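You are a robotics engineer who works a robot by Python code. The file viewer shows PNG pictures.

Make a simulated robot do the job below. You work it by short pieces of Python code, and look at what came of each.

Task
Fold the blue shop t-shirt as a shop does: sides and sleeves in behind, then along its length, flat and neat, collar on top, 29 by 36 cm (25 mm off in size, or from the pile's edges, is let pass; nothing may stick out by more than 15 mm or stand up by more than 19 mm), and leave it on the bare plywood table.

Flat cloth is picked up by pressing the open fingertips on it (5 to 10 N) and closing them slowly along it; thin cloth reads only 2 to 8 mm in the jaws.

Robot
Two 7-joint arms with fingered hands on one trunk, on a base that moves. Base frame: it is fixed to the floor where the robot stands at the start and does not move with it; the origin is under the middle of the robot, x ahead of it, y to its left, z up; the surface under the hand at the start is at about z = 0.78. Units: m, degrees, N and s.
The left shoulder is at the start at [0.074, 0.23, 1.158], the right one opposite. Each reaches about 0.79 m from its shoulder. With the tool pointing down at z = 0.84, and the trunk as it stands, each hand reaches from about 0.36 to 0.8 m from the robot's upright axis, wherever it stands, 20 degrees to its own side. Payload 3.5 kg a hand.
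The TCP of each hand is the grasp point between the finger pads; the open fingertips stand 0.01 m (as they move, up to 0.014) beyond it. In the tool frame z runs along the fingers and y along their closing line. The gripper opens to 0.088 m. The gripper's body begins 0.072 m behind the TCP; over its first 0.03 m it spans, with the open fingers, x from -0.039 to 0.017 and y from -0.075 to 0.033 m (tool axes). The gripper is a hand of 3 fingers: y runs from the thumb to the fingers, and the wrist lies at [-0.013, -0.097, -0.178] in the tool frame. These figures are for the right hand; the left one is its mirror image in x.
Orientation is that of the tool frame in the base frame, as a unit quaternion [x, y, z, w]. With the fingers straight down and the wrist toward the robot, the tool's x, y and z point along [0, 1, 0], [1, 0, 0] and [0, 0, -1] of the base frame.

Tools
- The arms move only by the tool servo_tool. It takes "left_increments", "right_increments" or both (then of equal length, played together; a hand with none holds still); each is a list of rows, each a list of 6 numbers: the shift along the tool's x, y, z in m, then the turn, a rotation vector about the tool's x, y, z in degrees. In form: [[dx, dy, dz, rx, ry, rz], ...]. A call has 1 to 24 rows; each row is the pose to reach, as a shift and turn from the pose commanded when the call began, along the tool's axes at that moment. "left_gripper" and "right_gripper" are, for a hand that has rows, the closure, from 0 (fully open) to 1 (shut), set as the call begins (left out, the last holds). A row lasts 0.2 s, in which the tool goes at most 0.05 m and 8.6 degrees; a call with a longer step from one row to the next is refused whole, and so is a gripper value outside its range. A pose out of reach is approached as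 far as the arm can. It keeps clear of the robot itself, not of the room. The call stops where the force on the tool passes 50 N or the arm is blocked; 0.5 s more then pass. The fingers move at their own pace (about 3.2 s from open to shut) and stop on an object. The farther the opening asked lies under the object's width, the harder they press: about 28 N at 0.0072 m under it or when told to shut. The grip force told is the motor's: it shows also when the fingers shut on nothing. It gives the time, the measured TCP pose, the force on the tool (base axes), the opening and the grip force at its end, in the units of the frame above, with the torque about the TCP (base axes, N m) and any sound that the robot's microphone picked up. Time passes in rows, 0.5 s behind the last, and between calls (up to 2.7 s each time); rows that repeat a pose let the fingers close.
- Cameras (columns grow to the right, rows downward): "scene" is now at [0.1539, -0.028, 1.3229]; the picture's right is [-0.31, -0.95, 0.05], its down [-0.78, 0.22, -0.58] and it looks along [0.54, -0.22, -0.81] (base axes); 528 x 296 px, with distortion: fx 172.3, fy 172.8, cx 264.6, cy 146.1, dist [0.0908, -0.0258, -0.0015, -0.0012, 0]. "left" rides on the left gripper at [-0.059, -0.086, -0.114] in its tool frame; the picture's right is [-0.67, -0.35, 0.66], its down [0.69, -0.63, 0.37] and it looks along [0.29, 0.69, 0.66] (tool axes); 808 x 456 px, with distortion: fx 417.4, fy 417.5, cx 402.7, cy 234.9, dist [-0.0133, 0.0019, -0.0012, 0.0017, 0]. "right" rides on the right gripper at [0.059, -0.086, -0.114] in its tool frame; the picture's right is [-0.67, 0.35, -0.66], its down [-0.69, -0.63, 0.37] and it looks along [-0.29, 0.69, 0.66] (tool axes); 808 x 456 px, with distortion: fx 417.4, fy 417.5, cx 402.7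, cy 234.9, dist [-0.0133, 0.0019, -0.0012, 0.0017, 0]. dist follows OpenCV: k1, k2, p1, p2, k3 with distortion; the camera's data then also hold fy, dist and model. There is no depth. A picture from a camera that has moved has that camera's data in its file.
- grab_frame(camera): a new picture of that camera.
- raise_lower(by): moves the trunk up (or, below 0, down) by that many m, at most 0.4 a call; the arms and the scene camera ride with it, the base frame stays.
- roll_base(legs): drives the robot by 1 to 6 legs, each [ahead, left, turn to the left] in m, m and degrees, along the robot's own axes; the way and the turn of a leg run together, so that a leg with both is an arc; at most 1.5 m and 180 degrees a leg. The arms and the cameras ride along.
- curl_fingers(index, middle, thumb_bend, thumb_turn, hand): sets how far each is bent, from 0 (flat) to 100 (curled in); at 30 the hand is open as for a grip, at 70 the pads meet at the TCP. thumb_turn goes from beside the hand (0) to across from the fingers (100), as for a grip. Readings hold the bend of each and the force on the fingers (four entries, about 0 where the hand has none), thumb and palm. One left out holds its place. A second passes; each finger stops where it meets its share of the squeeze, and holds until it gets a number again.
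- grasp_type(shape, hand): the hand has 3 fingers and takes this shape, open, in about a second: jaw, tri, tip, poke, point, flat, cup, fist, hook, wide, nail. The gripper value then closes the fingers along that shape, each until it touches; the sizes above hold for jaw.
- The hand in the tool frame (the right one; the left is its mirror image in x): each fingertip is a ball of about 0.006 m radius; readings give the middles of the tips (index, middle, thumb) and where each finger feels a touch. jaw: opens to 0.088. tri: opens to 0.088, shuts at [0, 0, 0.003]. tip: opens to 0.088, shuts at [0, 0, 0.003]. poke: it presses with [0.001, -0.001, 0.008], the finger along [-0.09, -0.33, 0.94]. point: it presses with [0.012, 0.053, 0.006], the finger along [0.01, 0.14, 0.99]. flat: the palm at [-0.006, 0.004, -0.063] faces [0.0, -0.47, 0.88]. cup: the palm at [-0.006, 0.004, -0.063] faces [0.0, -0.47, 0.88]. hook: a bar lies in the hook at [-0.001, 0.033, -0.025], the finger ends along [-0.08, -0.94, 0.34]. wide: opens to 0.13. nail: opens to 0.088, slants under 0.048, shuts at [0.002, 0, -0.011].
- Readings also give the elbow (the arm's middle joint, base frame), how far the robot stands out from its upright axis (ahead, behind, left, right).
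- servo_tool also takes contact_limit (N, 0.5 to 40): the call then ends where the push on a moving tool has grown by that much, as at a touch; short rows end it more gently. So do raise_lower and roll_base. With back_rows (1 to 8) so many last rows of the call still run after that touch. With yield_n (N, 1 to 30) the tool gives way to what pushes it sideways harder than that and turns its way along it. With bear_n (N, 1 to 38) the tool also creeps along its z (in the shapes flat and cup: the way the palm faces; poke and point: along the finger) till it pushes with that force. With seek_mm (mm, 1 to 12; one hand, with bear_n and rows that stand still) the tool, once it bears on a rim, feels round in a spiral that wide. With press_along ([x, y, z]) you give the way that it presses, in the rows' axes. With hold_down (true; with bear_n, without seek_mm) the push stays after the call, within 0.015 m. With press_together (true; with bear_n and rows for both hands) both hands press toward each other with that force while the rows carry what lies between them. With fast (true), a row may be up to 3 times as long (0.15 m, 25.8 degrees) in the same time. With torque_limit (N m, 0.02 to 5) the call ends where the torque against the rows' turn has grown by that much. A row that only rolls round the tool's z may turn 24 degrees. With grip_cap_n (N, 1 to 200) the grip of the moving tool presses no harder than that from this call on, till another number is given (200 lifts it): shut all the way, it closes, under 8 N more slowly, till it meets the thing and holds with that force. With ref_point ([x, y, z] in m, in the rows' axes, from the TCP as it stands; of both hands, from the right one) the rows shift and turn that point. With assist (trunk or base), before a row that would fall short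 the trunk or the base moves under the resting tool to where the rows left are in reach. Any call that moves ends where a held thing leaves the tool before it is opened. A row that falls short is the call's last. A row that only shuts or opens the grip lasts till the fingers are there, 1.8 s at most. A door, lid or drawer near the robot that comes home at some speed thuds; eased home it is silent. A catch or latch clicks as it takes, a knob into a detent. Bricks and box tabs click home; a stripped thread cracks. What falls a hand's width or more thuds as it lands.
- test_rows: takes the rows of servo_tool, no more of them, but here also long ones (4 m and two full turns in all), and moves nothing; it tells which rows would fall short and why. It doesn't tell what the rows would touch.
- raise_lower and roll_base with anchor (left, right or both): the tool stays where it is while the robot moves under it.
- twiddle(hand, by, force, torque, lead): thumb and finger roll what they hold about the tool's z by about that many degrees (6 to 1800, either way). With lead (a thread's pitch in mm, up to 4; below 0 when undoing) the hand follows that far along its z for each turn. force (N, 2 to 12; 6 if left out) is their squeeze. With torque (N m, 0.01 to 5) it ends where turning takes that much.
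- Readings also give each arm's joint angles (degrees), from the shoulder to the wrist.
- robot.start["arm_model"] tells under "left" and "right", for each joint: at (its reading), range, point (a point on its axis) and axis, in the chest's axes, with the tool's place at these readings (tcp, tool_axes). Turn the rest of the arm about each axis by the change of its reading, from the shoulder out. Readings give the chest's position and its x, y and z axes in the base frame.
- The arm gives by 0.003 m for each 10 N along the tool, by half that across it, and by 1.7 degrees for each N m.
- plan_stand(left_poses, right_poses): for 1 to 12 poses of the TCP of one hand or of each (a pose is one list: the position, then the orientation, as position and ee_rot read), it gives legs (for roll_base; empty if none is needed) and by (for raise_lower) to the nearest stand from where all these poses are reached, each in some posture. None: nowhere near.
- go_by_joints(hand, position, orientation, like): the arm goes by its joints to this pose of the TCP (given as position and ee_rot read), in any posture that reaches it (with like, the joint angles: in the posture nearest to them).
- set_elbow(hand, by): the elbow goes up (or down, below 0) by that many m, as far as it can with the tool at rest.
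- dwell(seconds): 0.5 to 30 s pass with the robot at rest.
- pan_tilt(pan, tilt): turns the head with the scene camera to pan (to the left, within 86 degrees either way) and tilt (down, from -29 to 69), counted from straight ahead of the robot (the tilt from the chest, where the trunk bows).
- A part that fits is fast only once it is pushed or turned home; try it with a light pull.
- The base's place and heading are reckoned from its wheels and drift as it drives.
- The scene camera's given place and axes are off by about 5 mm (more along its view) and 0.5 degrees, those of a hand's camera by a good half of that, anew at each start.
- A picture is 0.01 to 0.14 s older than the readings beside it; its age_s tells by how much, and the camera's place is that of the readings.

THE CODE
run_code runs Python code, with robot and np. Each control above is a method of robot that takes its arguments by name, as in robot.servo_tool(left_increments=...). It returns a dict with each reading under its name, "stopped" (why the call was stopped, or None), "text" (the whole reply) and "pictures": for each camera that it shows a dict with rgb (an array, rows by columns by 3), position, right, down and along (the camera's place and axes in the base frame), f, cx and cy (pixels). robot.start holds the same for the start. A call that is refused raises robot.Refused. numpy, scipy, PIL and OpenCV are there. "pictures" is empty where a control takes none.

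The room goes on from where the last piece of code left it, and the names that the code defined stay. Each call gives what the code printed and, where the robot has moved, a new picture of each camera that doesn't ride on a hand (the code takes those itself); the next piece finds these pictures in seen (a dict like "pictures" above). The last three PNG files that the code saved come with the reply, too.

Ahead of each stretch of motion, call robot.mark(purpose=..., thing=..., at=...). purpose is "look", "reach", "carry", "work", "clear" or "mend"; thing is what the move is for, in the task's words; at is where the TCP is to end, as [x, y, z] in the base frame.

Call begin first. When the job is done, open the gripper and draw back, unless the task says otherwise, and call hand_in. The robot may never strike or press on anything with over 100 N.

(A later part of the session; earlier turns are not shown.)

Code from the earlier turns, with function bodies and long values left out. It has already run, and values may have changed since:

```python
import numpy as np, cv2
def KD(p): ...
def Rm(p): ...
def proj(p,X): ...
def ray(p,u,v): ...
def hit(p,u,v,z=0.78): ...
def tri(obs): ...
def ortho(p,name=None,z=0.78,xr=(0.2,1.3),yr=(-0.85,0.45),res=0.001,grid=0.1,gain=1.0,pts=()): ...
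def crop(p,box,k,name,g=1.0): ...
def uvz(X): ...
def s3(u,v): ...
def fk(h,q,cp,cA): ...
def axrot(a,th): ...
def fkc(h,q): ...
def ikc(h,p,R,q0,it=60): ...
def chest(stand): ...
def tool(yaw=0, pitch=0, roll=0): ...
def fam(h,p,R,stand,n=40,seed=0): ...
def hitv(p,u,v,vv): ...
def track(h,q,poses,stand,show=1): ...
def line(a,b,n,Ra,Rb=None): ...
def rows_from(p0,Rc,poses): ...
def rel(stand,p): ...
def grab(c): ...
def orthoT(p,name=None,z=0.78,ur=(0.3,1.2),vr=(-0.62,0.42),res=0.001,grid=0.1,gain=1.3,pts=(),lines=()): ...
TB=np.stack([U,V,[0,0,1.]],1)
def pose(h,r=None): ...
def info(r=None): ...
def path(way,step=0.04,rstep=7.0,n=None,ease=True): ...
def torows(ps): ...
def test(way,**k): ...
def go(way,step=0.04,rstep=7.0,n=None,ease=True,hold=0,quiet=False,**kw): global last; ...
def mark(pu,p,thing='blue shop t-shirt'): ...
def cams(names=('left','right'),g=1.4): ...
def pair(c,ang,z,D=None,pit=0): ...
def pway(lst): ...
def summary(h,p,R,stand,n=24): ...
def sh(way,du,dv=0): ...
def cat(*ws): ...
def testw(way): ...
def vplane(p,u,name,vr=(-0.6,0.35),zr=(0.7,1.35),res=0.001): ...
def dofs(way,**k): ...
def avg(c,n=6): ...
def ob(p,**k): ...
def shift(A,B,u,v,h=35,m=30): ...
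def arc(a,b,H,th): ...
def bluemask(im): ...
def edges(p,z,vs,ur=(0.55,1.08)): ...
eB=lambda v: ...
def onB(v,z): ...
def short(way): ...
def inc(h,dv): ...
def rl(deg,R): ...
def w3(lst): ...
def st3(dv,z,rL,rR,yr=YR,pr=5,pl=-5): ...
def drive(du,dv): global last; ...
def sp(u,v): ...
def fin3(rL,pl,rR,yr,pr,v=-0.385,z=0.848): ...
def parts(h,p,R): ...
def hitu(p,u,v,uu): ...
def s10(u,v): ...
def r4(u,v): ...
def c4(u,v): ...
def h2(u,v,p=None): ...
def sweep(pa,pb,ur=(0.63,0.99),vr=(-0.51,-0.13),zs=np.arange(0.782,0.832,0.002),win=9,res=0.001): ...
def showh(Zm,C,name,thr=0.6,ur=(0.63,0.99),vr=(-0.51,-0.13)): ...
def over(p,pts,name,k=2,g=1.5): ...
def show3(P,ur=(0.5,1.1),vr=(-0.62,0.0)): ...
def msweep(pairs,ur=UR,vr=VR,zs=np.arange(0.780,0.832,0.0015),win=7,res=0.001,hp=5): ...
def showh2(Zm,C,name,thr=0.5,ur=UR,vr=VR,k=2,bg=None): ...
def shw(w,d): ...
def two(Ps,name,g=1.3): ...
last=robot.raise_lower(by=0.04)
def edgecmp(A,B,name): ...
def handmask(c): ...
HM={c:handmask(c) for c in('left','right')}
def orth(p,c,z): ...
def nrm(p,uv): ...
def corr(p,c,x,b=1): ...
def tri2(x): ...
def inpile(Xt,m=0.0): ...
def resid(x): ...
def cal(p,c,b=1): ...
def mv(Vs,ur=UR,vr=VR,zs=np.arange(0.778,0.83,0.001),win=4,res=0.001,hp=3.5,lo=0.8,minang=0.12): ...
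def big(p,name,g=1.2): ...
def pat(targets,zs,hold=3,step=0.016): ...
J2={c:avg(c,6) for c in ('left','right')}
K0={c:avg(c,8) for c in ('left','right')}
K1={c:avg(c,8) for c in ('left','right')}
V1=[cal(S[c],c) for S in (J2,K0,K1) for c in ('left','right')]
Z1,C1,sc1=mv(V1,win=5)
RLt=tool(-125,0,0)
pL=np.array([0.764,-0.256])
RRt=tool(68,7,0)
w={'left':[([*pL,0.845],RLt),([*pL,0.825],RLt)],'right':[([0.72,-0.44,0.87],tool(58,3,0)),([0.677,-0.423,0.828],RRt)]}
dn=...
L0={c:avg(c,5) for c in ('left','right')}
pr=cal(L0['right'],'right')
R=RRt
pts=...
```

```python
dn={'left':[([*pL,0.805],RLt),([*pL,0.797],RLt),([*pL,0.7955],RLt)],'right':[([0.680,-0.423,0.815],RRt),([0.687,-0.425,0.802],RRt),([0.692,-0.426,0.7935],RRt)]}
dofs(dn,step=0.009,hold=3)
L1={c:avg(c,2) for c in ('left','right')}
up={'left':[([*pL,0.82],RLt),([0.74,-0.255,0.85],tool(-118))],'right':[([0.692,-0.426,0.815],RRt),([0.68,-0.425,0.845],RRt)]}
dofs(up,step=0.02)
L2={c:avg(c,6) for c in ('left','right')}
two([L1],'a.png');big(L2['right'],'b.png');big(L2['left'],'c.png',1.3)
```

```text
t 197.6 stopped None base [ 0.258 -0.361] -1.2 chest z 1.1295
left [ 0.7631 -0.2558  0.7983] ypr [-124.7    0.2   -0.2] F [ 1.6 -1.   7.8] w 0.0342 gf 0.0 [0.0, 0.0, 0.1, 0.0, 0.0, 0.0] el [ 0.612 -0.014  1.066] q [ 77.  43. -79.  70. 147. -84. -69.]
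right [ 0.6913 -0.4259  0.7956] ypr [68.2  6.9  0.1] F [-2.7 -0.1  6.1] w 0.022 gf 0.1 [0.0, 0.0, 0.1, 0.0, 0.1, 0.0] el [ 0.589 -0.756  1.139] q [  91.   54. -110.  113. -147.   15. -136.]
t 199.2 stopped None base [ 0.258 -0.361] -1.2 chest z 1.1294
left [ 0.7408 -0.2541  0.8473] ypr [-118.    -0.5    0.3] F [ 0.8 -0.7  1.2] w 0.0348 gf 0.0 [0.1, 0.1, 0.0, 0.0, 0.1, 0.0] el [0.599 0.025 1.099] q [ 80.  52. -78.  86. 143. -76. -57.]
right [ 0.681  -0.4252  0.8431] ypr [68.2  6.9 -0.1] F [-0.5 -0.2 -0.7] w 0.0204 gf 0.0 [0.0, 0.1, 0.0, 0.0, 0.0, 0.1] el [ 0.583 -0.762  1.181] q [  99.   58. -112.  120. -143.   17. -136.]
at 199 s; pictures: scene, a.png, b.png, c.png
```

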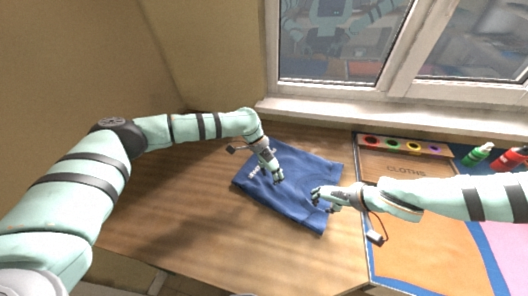

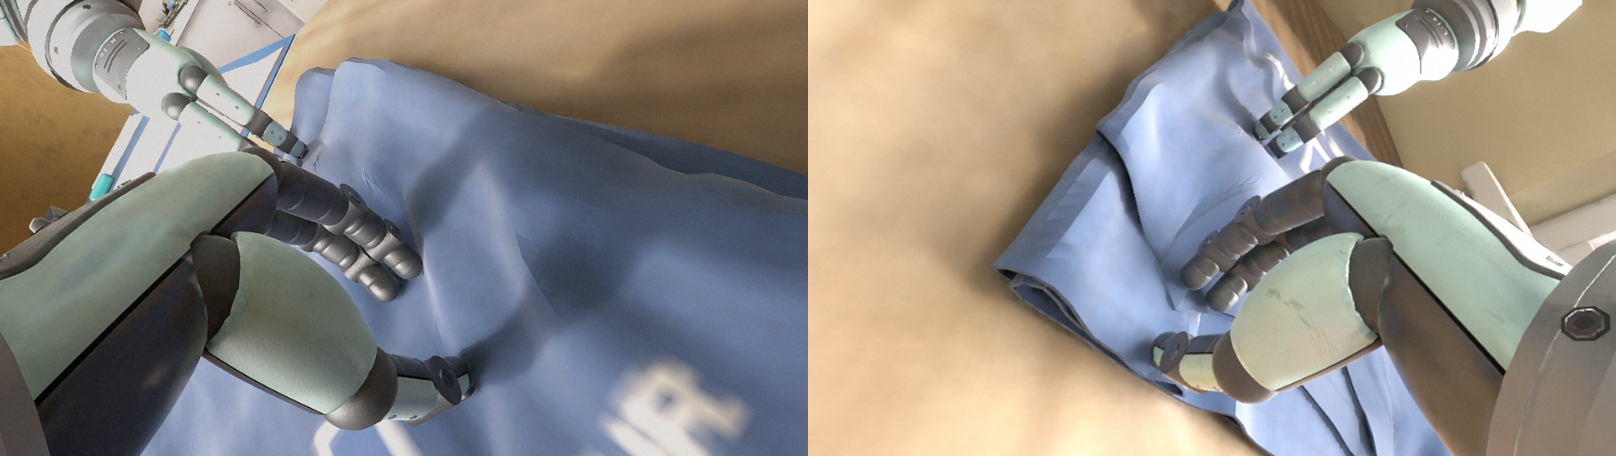

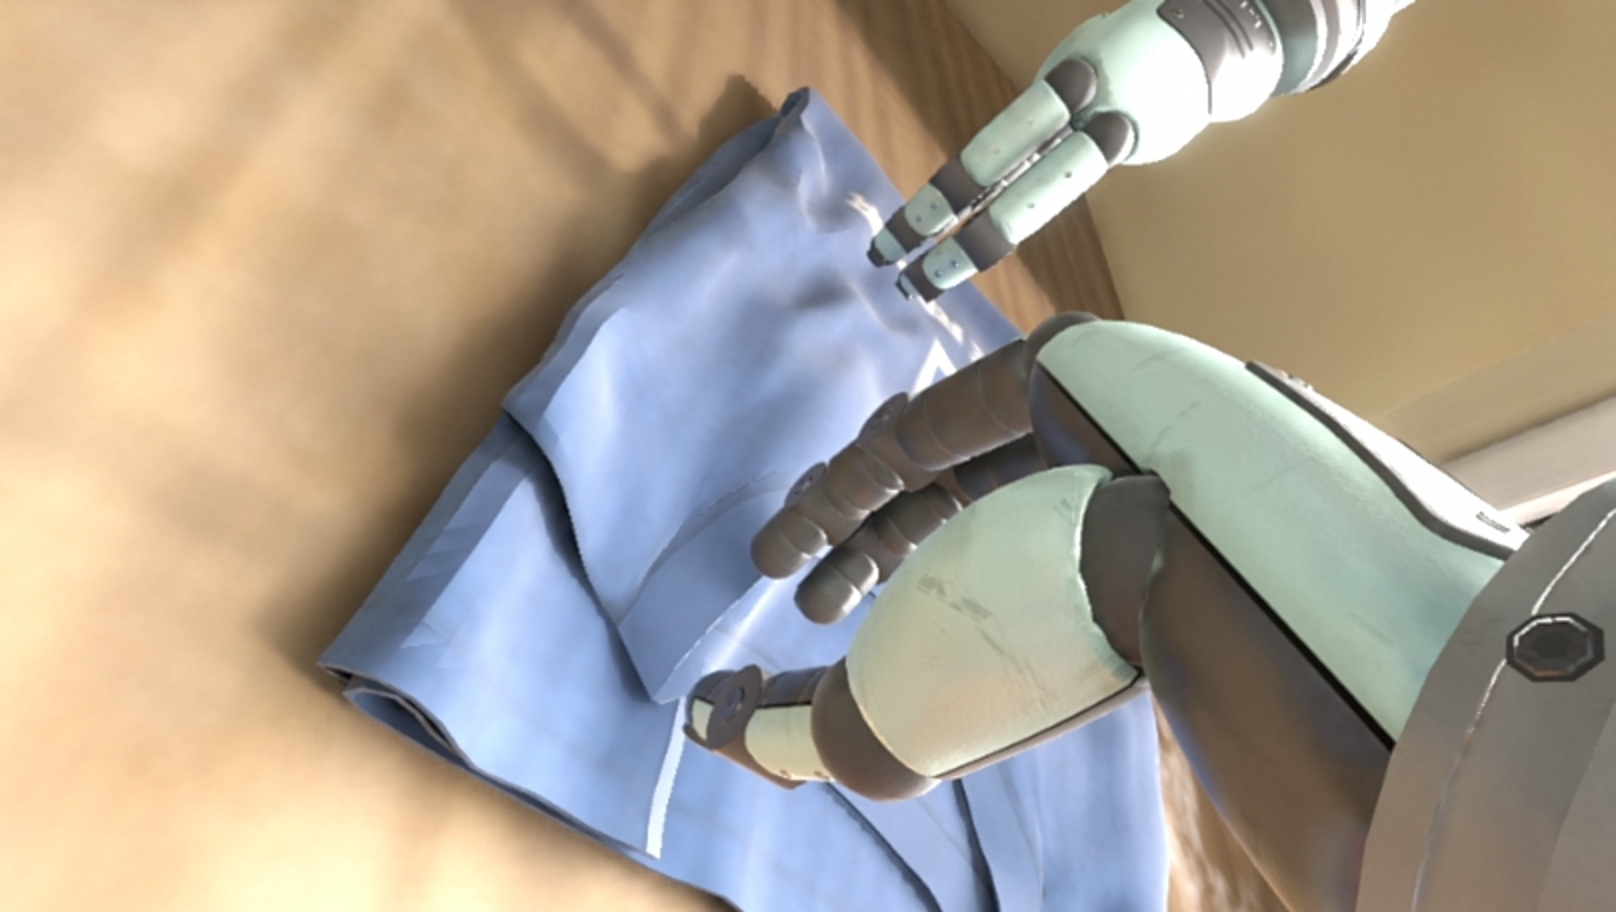

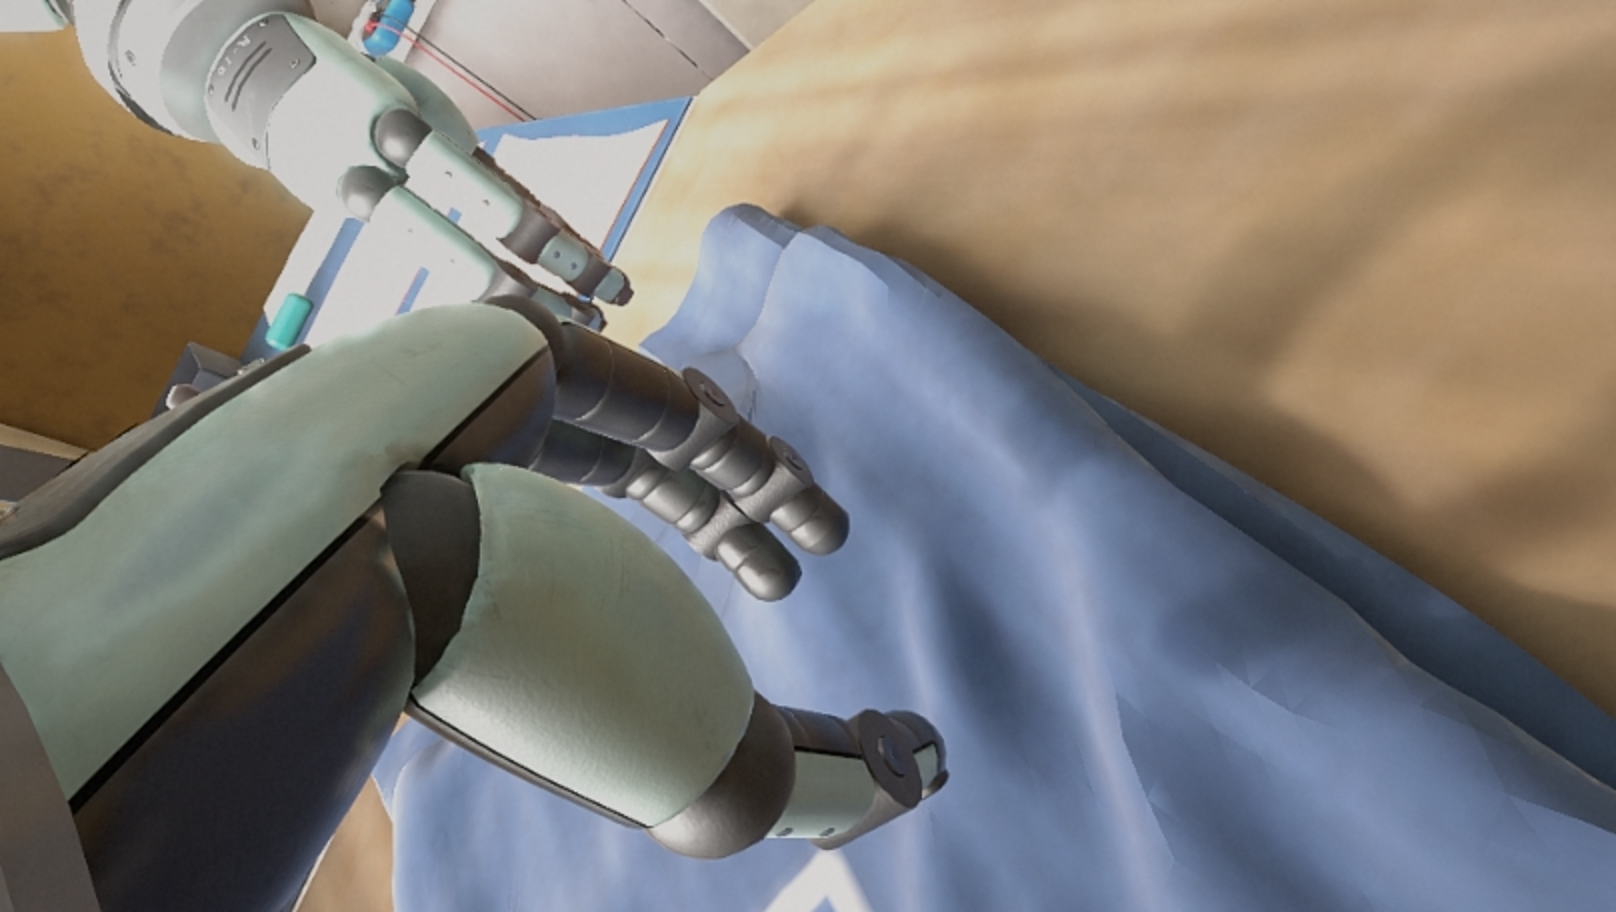

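```python
mark('work',[0.692,-0.238,0.797])
RLt=tool(-116,0,0);pL=np.array([0.693,-0.238])
w={'left':[([*pL,0.848],RLt)],'right':[([0.70,-0.47,0.89],tool(55,0,3))]}
dofs(w,step=0.03)
N0={c:avg(c,8) for c in ('left','right')}
V2=[cal(S[c],c) for S in (L2,N0) for c in ('left','right')]
Z2,C2,sc2=mv(V2,win=5);showh2(Z2,C2,'a.png',thr=0.2);big(N0['right'],'b.png');big(N0['left'],'c.png',1.3)
```

```text
t 201.2 stopped None base [ 0.258 -0.361] -1.2 chest z 1.1285
left [ 0.6931 -0.2386  0.8479] ypr [-116.2    0.2   -0.4] F [ 0.8 -0.8  1.7] w 0.0348 gf 0.1 [0.0, 0.0, 0.0, 0.0, 0.0, 0.1] el [0.576 0.061 1.108] q [ 78.  60. -79. 101. 139. -69. -54.]
right [ 0.6991 -0.4694  0.889 ] ypr [54.7  0.1  3.3] F [ 0.2 -0.2 -0.1] w 0.0198 gf 0.0 [0.1, 0.0, 0.0, 0.0, 0.1, 0.1] el [ 0.562 -0.758  1.255] q [ 117.   62. -125.  122. -122.   16. -136.]
at 201 s; pictures: scene, a.png, b.png, c.png
```

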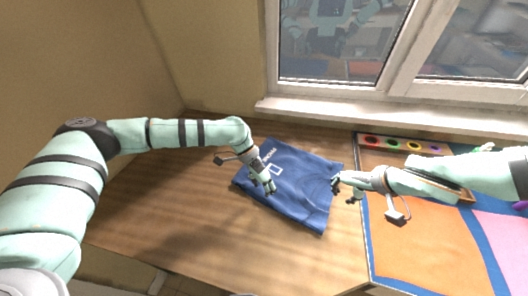

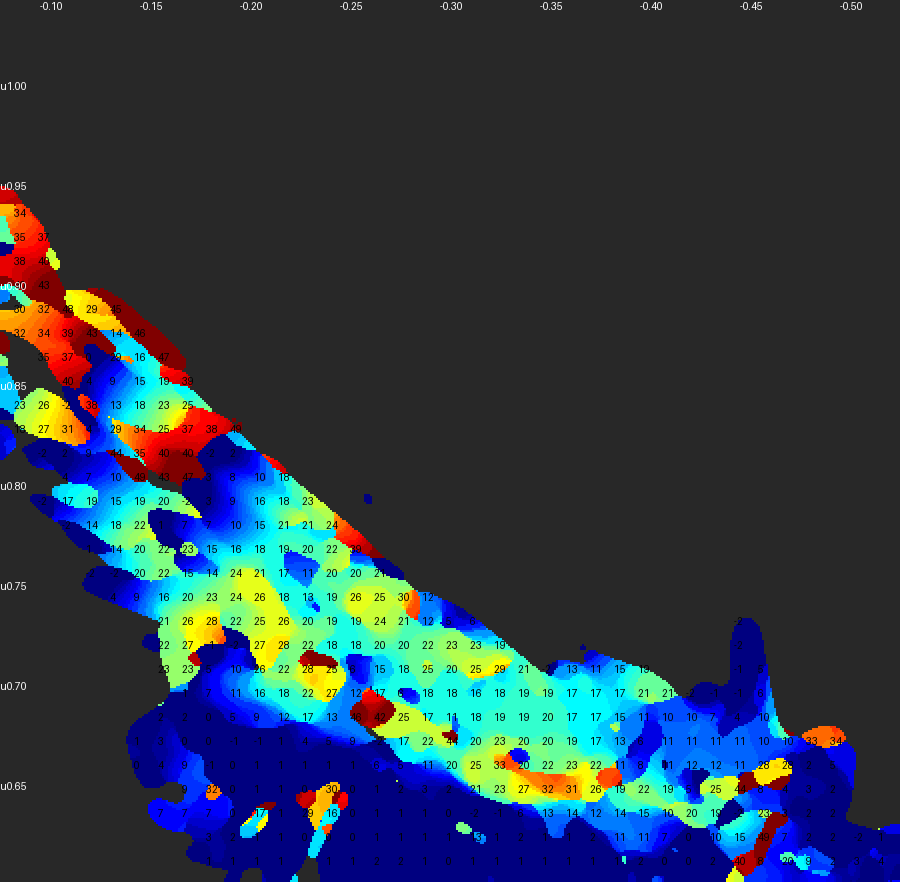

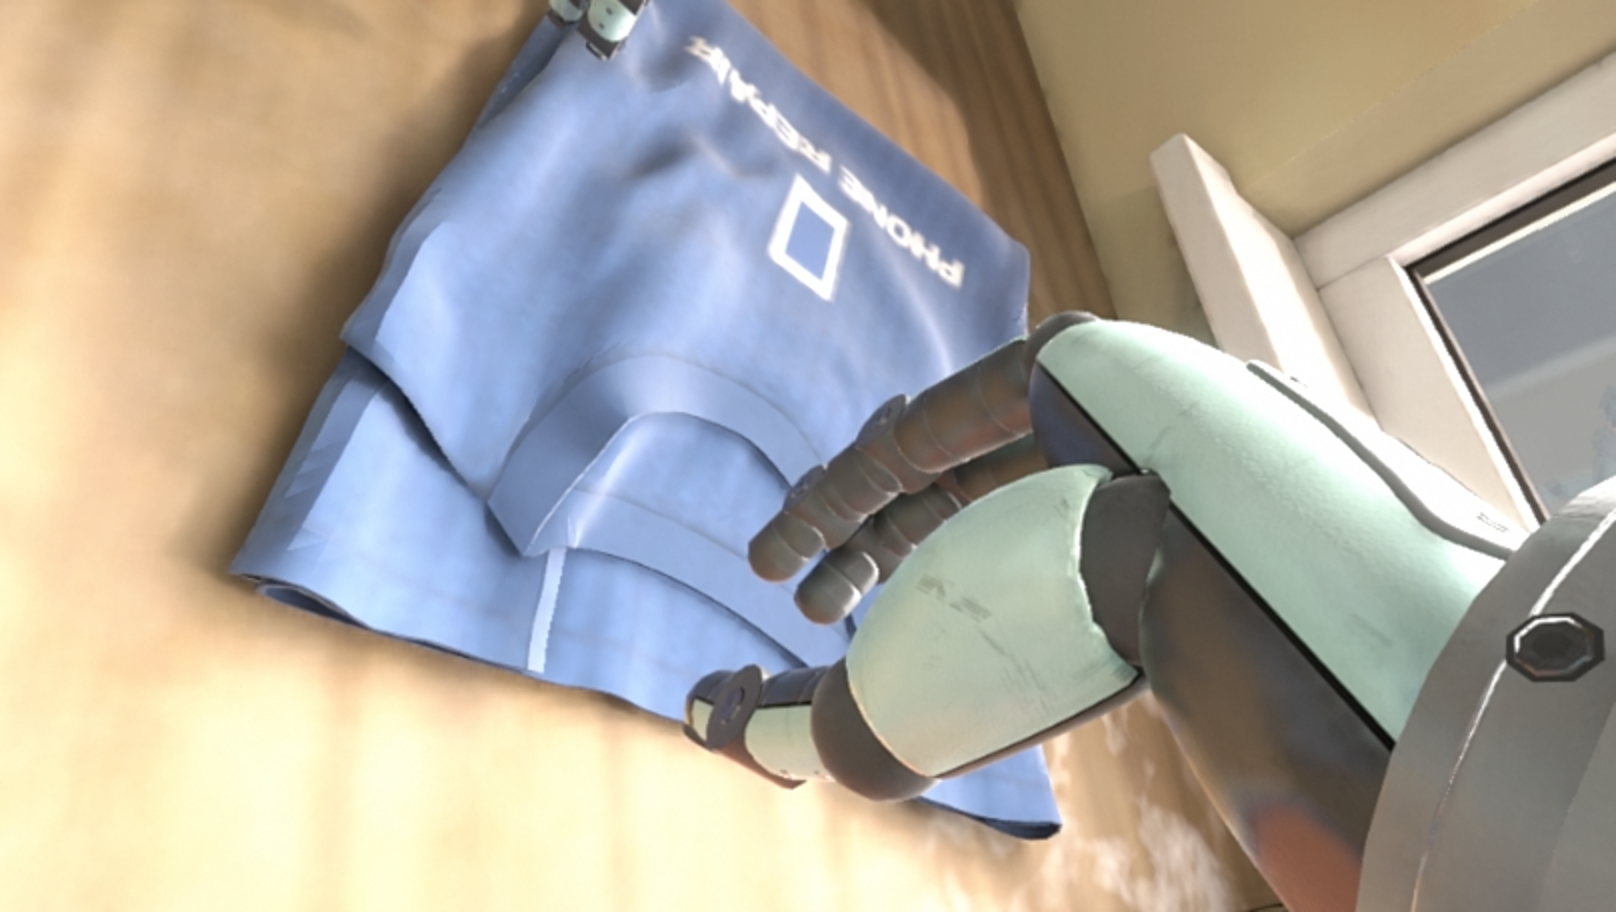

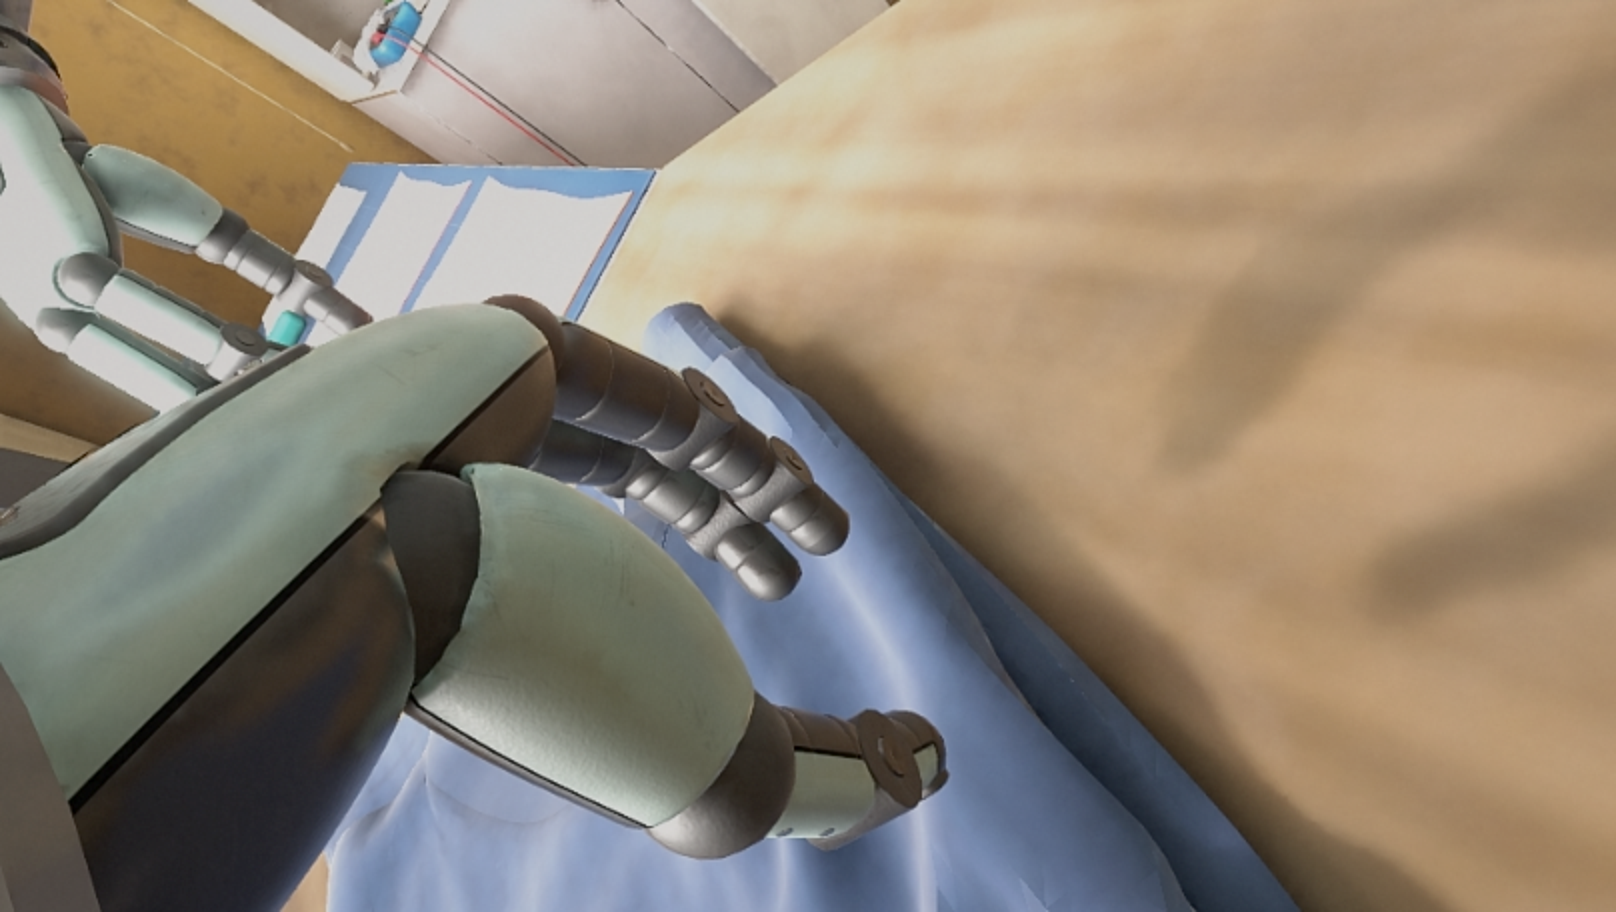

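```python
pL=np.array([0.699,-0.237]);pL2=np.array([0.657,-0.337]);RL2=tool(-108,0,0)
w1={'left':[([*pL,0.806],RLt),([*pL,0.794],RLt)]}
w2={'left':[([*pL,0.815],RLt),([0.68,-0.283,0.838],tool(-112)),([*pL2,0.825],RL2),([*pL2,0.806],RL2),([*pL2,0.794],RL2)]}
print(short(cat(w1,w2)),parts('left',*w2['left'][-1]))
mark('work',[*pL,0.796])
dofs(w1,step=0.016,hold=3)
mark('work',[*pL2,0.796])
dofs(w2,step=0.02,hold=3)
N1={c:avg(c,3) for c in ('left','right')};two([N1],'a.png')
```

```text
every row is in reach {'cam': [0.627, -0.237, 0.908], 'wrist': [0.699, -0.249, 0.972], 'j6': [0.71, -0.217, 1.016], 'knuck': [0.623, -0.378, 0.854], 'knuck2': [0.7, -0.33, 0.884], 'th': [0.666, -0.308, 0.791], 'fi': [0.656, -0.368, 0.791]}
t 203.1 stopped None base [ 0.258 -0.361] -1.2 chest z 1.1286
left [ 0.6985 -0.2369  0.797 ] ypr [-116.2   -0.1   -0. ] F [ 0.9 -0.8  9. ] w 0.0358 gf 0.0 [0.1, 0.1, 0.0, 0.0, 0.1, 0.0] el [0.577 0.052 1.075] q [ 72.  56. -79.  95. 135. -67. -59.]
right [ 0.6984 -0.4698  0.8888] ypr [54.7  0.1  3.3] F [ 0.2 -0.2  0.1] w 0.0198 gf 0.1 [0.0, 0.1, 0.0, 0.1, 0.1, 0.0] el [ 0.563 -0.758  1.255] q [ 117.   62. -125.  122. -122.   16. -136.]
t 206.2 stopped None base [ 0.258 -0.361] -1.2 chest z 1.1292
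left [ 0.6578 -0.3376  0.796 ] ypr [-108.     0.1    0.3] F [-0.3 -1.  13.9] w 0.0342 gf 0.0 [0.0, 0.1, 0.0, 0.1, 0.0, 0.0] el [0.606 0.006 1.075] q [ 78.  47. -86. 103. 116. -49. -35.]
right [ 0.6981 -0.4698  0.8889] ypr [54.7  0.1  3.3] F [-0.1 -0.9  0. ] w 0.0198 gf 0.1 [0.0, 0.0, 0.0, 0.0, 0.1, 0.0] el [ 0.563 -0.758  1.255] q [ 117.   62. -125.  122. -122.   16. -136.]
at 206 s; pictures: scene, a.png
```

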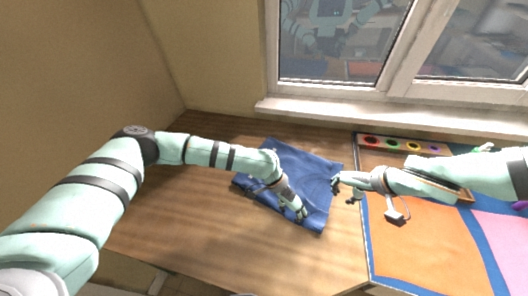

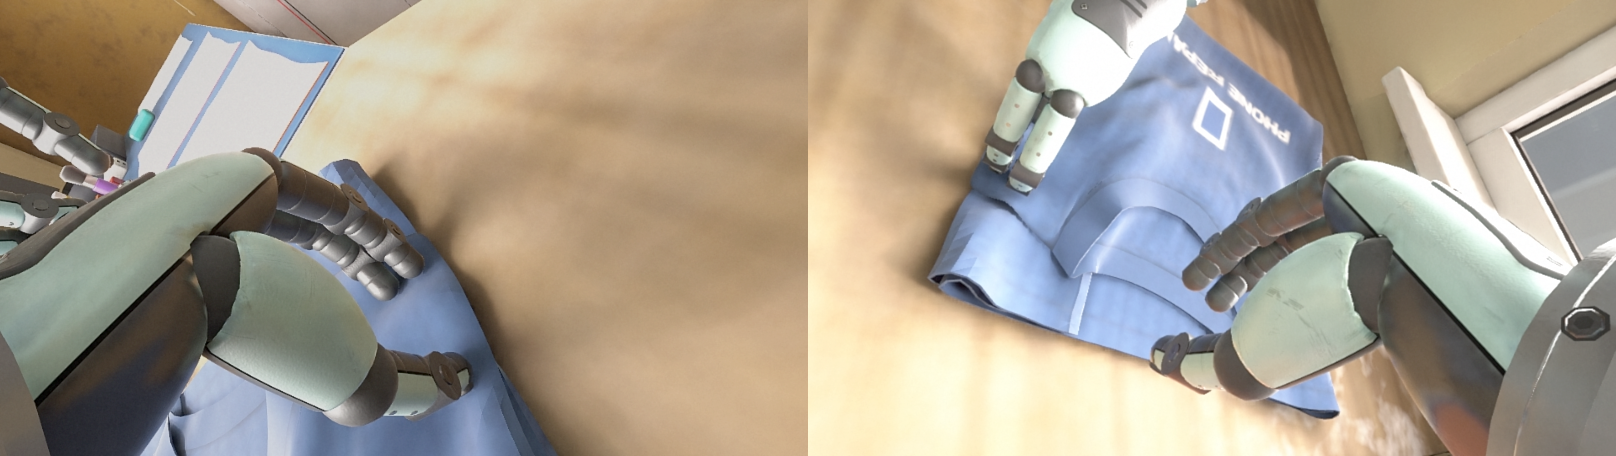

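```python
def fakecam(c,p,R):
    s=-1 if c=='left' else 1
    q=dict(N1[c]);Rb=TB@R
    q['position']=TB@np.array(p)+Rb@np.array([0.059*s,-0.086,-0.114])
    if c=='right': ax=[[-0.67,0.35,-0.66],[-0.69,-0.63,0.37],[-0.29,0.69,0.66]]
    else: ax=[[-0.67,-0.35,0.66],[0.69,-0.63,0.37],[0.29,0.69,0.66]]
    q['right'],q['down'],q['along']=[Rb@np.array(a) for a in ax];return q
gw,gl=np.meshgrid(np.linspace(-0.005,0.305,16),np.linspace(-0.005,0.355,18))
GP=np.c_[0.62+gw.ravel()*0.95+gl.ravel()*0.31,-0.43-gw.ravel()*0.31+gl.ravel()*0.95,np.full(gw.size,0.80)]
def cover(c,p,R):
    uv=np.nan_to_num(proj(fakecam(c,p,R),GP@TB.T),nan=-10);ok=(uv[:,0]>3)&(uv[:,0]<804)&(uv[:,1]>3)&(uv[:,1]<452)
    v=np.zeros(len(uv),bool);v[ok]=HM[c][uv[ok,1].astype(int),uv[ok,0].astype(int)]>0;return v
res_=[]
for c,us,vs,yaws,rolls in [('left',(0.62,0.68,0.74,0.80),(-0.2,-0.14,-0.08,-0.02),(-100,-80,-60,-40,-20),(-30,-15,0)),('right',(0.62,0.68,0.74,0.80),(-0.46,-0.52,-0.58),(10,30,50,70),(0,15,30))]:
    r=[]
    for u in us:
      for v in vs:
        for z in (0.9,0.94):
          for y in yaws:
            for pit in (-20,-10,0):
              for ro in rolls:
                r.append((cover(c,[u,v,z],tool(y,pit,ro)).mean().round(2),u,v,z,y,pit,ro))
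    r.sort(key=lambda a:(-a[0],a[3],abs(a[5])+abs(a[6])));print(c);print(r[:25]); print([a for a in r if a[3]==0.9][:12])
```

```text
left
[(np.float64(0.97), 0.62, -0.02, 0.94, -20, 0, -30), (np.float64(0.97), 0.68, -0.02, 0.94, -20, 0, -30), (np.float64(0.94), 0.74, -0.02, 0.9, -40, 0, -30), (np.float64(0.93), 0.8, -0.02, 0.9, -40, 0, -30), (np.float64(0.93), 0.8, -0.02, 0.94, -40, 0, -30), (np.float64(0.92), 0.62, -0.02, 0.9, -20, 0, -30), (np.float64(0.92), 0.68, -0.02, 0.9, -20, 0, -30), (np.float64(0.91), 0.8, -0.02, 0.94, -40, -10, -30), (np.float64(0.89), 0.62, -0.08, 0.9, -20, 0, -30), (np.float64(0.89), 0.68, -0.08, 0.9, -20, 0, -30), (np.float64(0.89), 0.74, -0.02, 0.94, -40, 0, -30), (np.float64(0.89), 0.74, -0.02, 0.94, -20, 0, -30), (np.float64(0.88), 0.68, -0.02, 0.9, -40, 0, -30), (np.float64(0.88), 0.68, -0.08, 0.94, -20, -10, -30), (np.float64(0.88), 0.74, -0.08, 0.94, -20, -10, -30), (np.float64(0.88), 0.8, -0.08, 0.94, -40, -10, -30), (np.float64(0.87), 0.68, -0.08, 0.94, -20, 0, -30), (np.float64(0.87), 0.74, -0.02, 0.94, -40, -10, -30), (np.float64(0.86), 0.8, -0.02, 0.9, -60, 0, -30), (np.float64(0.86), 0.68, -0.02, 0.94, -20, -10, -30), (np.float64(0.85), 0.62, -0.08, 0.94, -20, 0, -30), (np.float64(0.85), 0.74, -0.08, 0.94, -20, 0, -30), (np.float64(0.84), 0.62, -0.02, 0.9, -40, 0, -30), (np.float64(0.84), 0.74, -0.08, 0.9, -20, 0, -30), (np.float64(0.84), 0.74, -0.02, 0.9, -20, 0, -30)]
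[(np.float64(0.94), 0.74, -0.02, 0.9, -40, 0, -30), (np.float64(0.93), 0.8, -0.02, 0.9, -40, 0, -30), (np.float64(0.92), 0.62, -0.02, 0.9, -20, 0, -30), (np.float64(0.92), 0.68, -0.02, 0.9, -20, 0, -30), (np.float64(0.89), 0.62, -0.08, 0.9, -20, 0, -30), (np.float64(0.89), 0.68, -0.08, 0.9, -20, 0, -30), (np.float64(0.88), 0.68, -0.02, 0.9, -40, 0, -30), (np.float64(0.86), 0.8, -0.02, 0.9, -60, 0, -30), (np.float64(0.84), 0.62, -0.02, 0.9, -40, 0, -30), (np.float64(0.84), 0.74, -0.08, 0.9, -20, 0, -30), (np.float64(0.84), 0.74, -0.02, 0.9, -20, 0, -30), (np.float64(0.84), 0.8, -0.08, 0.9, -40, 0, -30)]
right
[(np.float64(0.99), 0.62, -0.58, 0.94, 10, 0, 30), (np.float64(0.95), 0.62, -0.58, 0.9, 10, 0, 30), (np.float64(0.94), 0.62, -0.52, 0.9, 10, 0, 30), (np.float64(0.94), 0.74, -0.58, 0.9, 30, 0, 30), (np.float64(0.93), 0.74, -0.58, 0.94, 30, 0, 30), (np.float64(0.92), 0.68, -0.58, 0.9, 30, 0, 30), (np.float64(0.92), 0.68, -0.58, 0.94, 10, 0, 30), (np.float64(0.91), 0.62, -0.58, 0.9, 30, 0, 30), (np.float64(0.91), 0.8, -0.58, 0.9, 50, 0, 30), (np.float64(0.91), 0.68, -0.52, 0.94, 10, -10, 30), (np.float64(0.91), 0.8, -0.58, 0.94, 30, -10, 30), (np.float64(0.9), 0.68, -0.52, 0.9, 10, 0, 30), (np.float64(0.9), 0.68, -0.58, 0.9, 10, 0, 30), (np.float64(0.9), 0.62, -0.52, 0.94, 10, 0, 30), (np.float64(0.9), 0.68, -0.52, 0.94, 10, 0, 30), (np.float64(0.9), 0.8, -0.58, 0.94, 50, 0, 30), (np.float64(0.89), 0.68, -0.58, 0.94, 30, 0, 30), (np.float64(0.89), 0.74, -0.58, 0.94, 30, -10, 30), (np.float64(0.88), 0.62, -0.52, 0.94, 10, -10, 30), (np.float64(0.88), 0.68, -0.58, 0.94, 10, -10, 30), (np.float64(0.88), 0.8, -0.52, 0.94, 30, -10, 30), (np.float64(0.88), 0.8, -0.58, 0.94, 50, -10, 30), (np.float64(0.87), 0.74, -0.52, 0.94, 30, -10, 30), (np.float64(0.86), 0.74, -0.52, 0.9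, 30, 0, 30), (np.float64(0.86), 0.62, -0.58, 0.94, 30, 0, 30)]
[(np.float64(0.95), 0.62, -0.58, 0.9, 10, 0, 30), (np.float64(0.94), 0.62, -0.52, 0.9, 10, 0, 30), (np.float64(0.94), 0.74, -0.58, 0.9, 30, 0, 30), (np.float64(0.92), 0.68, -0.58, 0.9, 30, 0, 30), (np.float64(0.91), 0.62, -0.58, 0.9, 30, 0, 30), (np.float64(0.91), 0.8, -0.58, 0.9, 50, 0, 30), (np.float64(0.9), 0.68, -0.52, 0.9, 10, 0, 30), (np.float64(0.9), 0.68, -0.58, 0.9, 10, 0, 30), (np.float64(0.86), 0.74, -0.52, 0.9, 30, 0, 30), (np.float64(0.85), 0.74, -0.58, 0.9, 50, 0, 30), (np.float64(0.82), 0.68, -0.52, 0.9, 30, 0, 30), (np.float64(0.82), 0.8, -0.52, 0.9, 50, 0, 30)]
at 206 s; pictures: none, as the robot has not moved
```

```python
mark('clear',[0.76,-0.10,0.90])
w={'left':[([*pL2,0.825],RL2),([0.69,-0.25,0.87],tool(-88,0,-6)),([0.76,-0.10,0.90],tool(-45,-3,-22))],
   'right':[([0.705,-0.478,0.89],tool(53,0,6)),([0.72,-0.505,0.895],tool(46,0,15)),([0.74,-0.54,0.90],tool(35,0,27))]}
print(short(w),cover('left',*w['left'][-1]).mean(),cover('right',*w['right'][-1]).mean(),parts('left',*w['left'][-1]))
dofs(w,step=0.035,rstep=7.5)
F0={c:avg(c,10) for c in ('left','right','scene')};show3(F0)
print(last['stands out'])
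```

```text
every row is in reach 0.7534722222222222 0.8819444444444444 {'cam': [0.696, -0.052, 1.032], 'wrist': [0.753, 0.018, 1.065], 'j6': [0.743, 0.052, 1.107], 'knuck': [0.8, -0.135, 0.96], 'knuck2': [0.798, -0.039, 0.97], 'th': [0.738, -0.08, 0.899], 'fi': [0.786, -0.116, 0.892]}
t 209.8 stopped None base [ 0.258 -0.361] -1.2 chest z 1.1286
left [ 0.7593 -0.0985  0.8954] ypr [-44.8  -2.9 -22. ] F [ 0.3 -2.8  0.2] w 0.0352 gf 0.0 [0.0, 0.0, 0.0, 0.0, 0.1, 0.0] el [0.501 0.129 1.161] q [ 78.  82. -84.  95. 147. -52. -15.]
right [ 0.7411 -0.54    0.9009] ypr [35.3 -0.2 26.7] F [-0.5  3.2  1.3] w 0.0198 gf 0.0 [0.0, 0.0, 0.1, 0.0, 0.0, 0.0] el [ 0.55  -0.759  1.277] q [ 124.   63. -147.  106. -138.  -24.  -76.]
[0.56, 0.26, 0.56, 0.47]
at 210 s; pictures: scene, a.png, b.png, c.png
```

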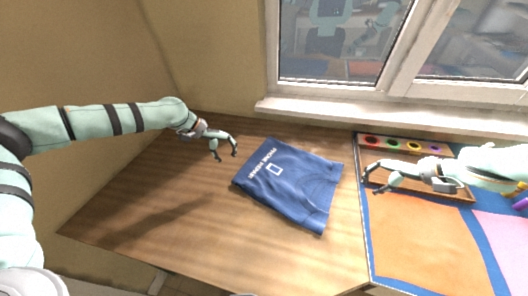

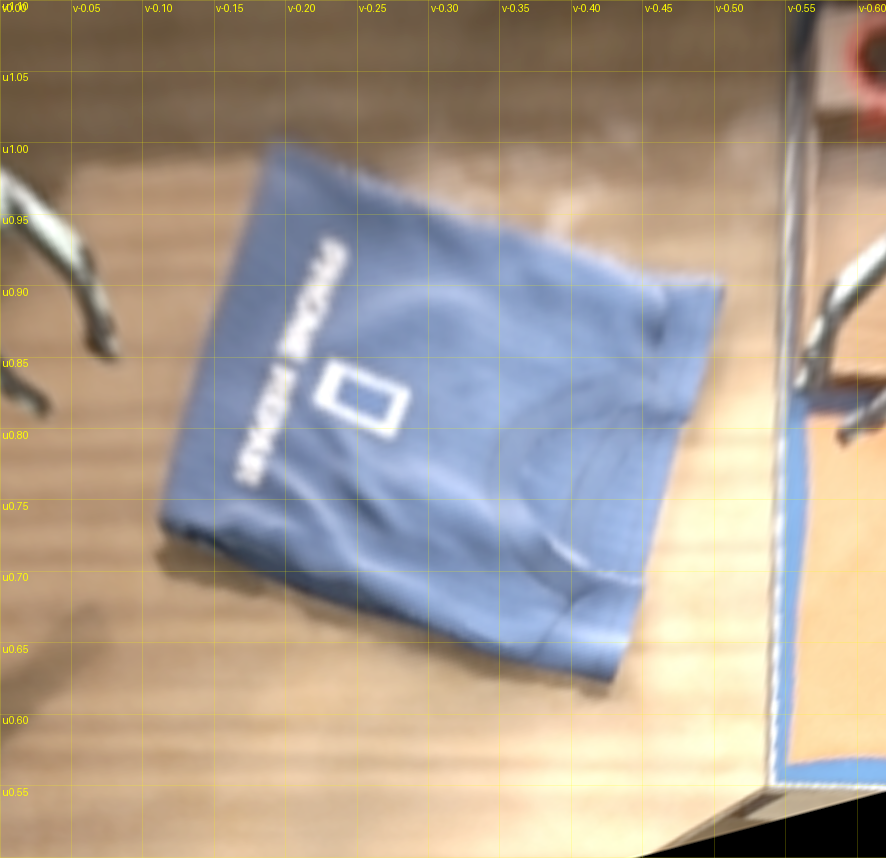

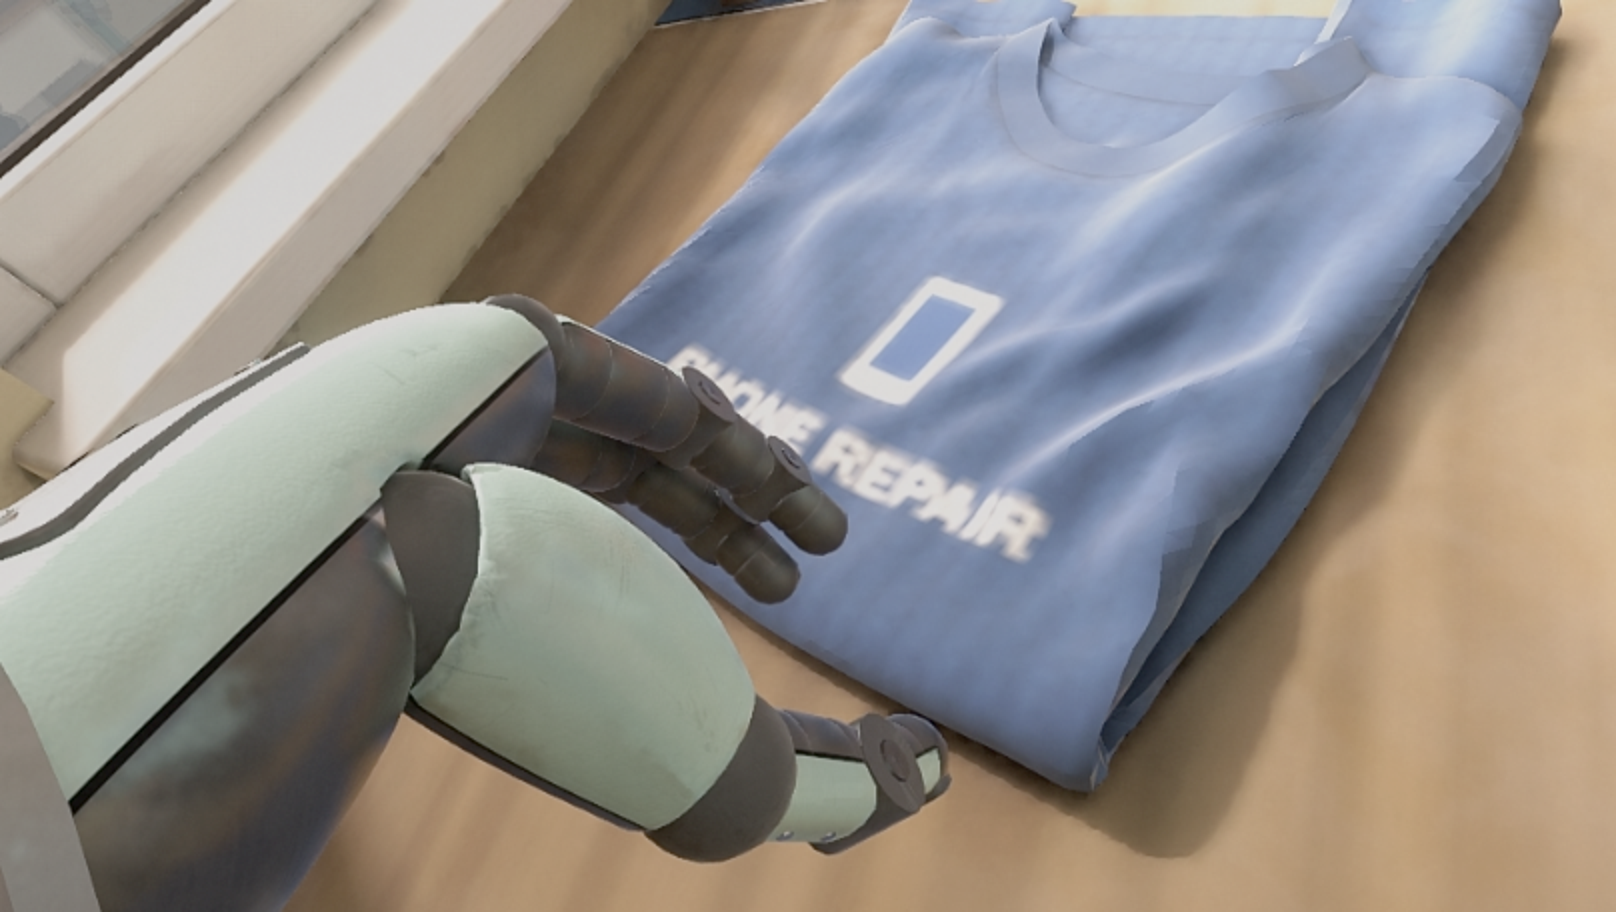

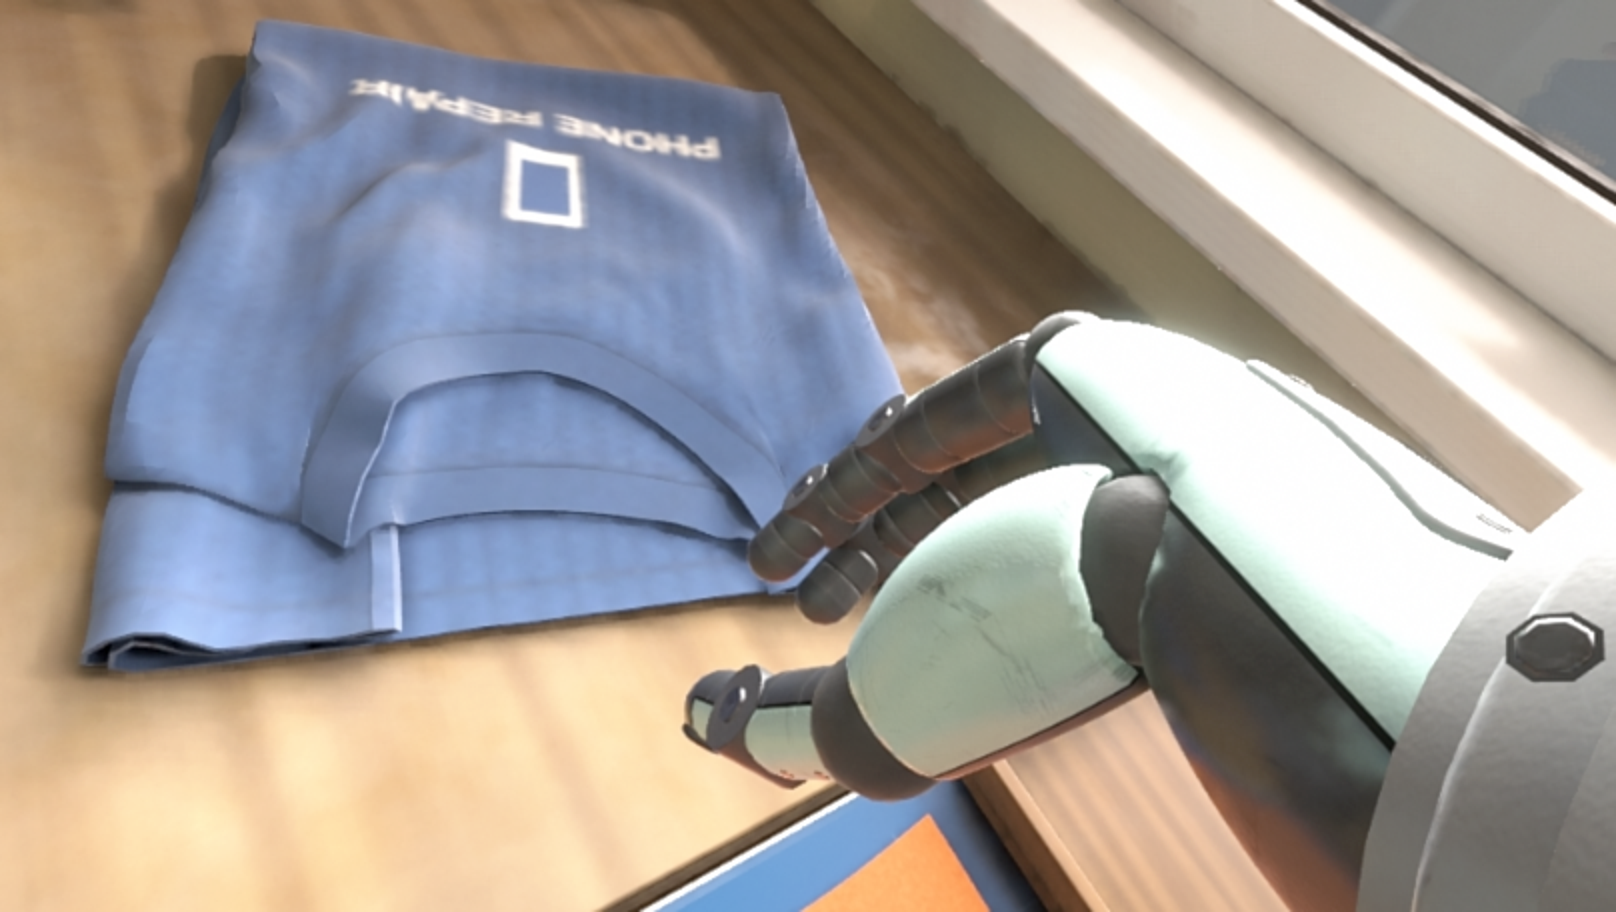

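```python
mark('clear',[0.64,-0.07,0.92])
w={'left':[([0.64,-0.07,0.92],tool(-20,-3,-22))],'right':[([0.63,-0.55,0.915],tool(12,-3,27))]}
print(short(w),cover('left',*w['left'][-1]).mean(),cover('right',*w['right'][-1]).mean())
dofs(w,step=0.035)
F1={c:avg(c,10) for c in ('left','right','scene')}
print(last['stands out'])
V3=[cal(S[c],c) for S in (F0,F1) for c in ('left','right')]
Z3,C3,sc3=mv(V3,win=6);showh2(Z3,C3,'a.png',thr=0.15);big(F1['right'],'b.png');big(F1['left'],'c.png',1.3)
```

```text
every row is in reach 0.7881944444444444 0.8854166666666666
t 211.5 stopped None base [ 0.258 -0.361] -1.2 chest z 1.1285
left [ 0.6402 -0.07    0.9193] ypr [-20.1  -3.  -22.2] F [ 1.4 -1.  -0.5] w 0.0352 gf 0.1 [0.0, 0.0, 0.0, 0.0, 0.0, 0.0] el [0.363 0.163 1.221] q [ 77. 112. -90. 132. 115. -27.  18.]
right [ 0.6306 -0.5499  0.9145] ypr [11.9 -3.  27. ] F [0.4 1.9 2.3] w 0.0198 gf 0.0 [0.1, 0.0, 0.0, 0.0, 0.0, 0.0] el [ 0.435 -0.867  1.228] q [ 109.   94. -122.  142. -146.   26.  -92.]
[0.44, 0.26, 0.6, 0.58]
at 212 s; pictures: scene, a.png, b.png, c.png
```

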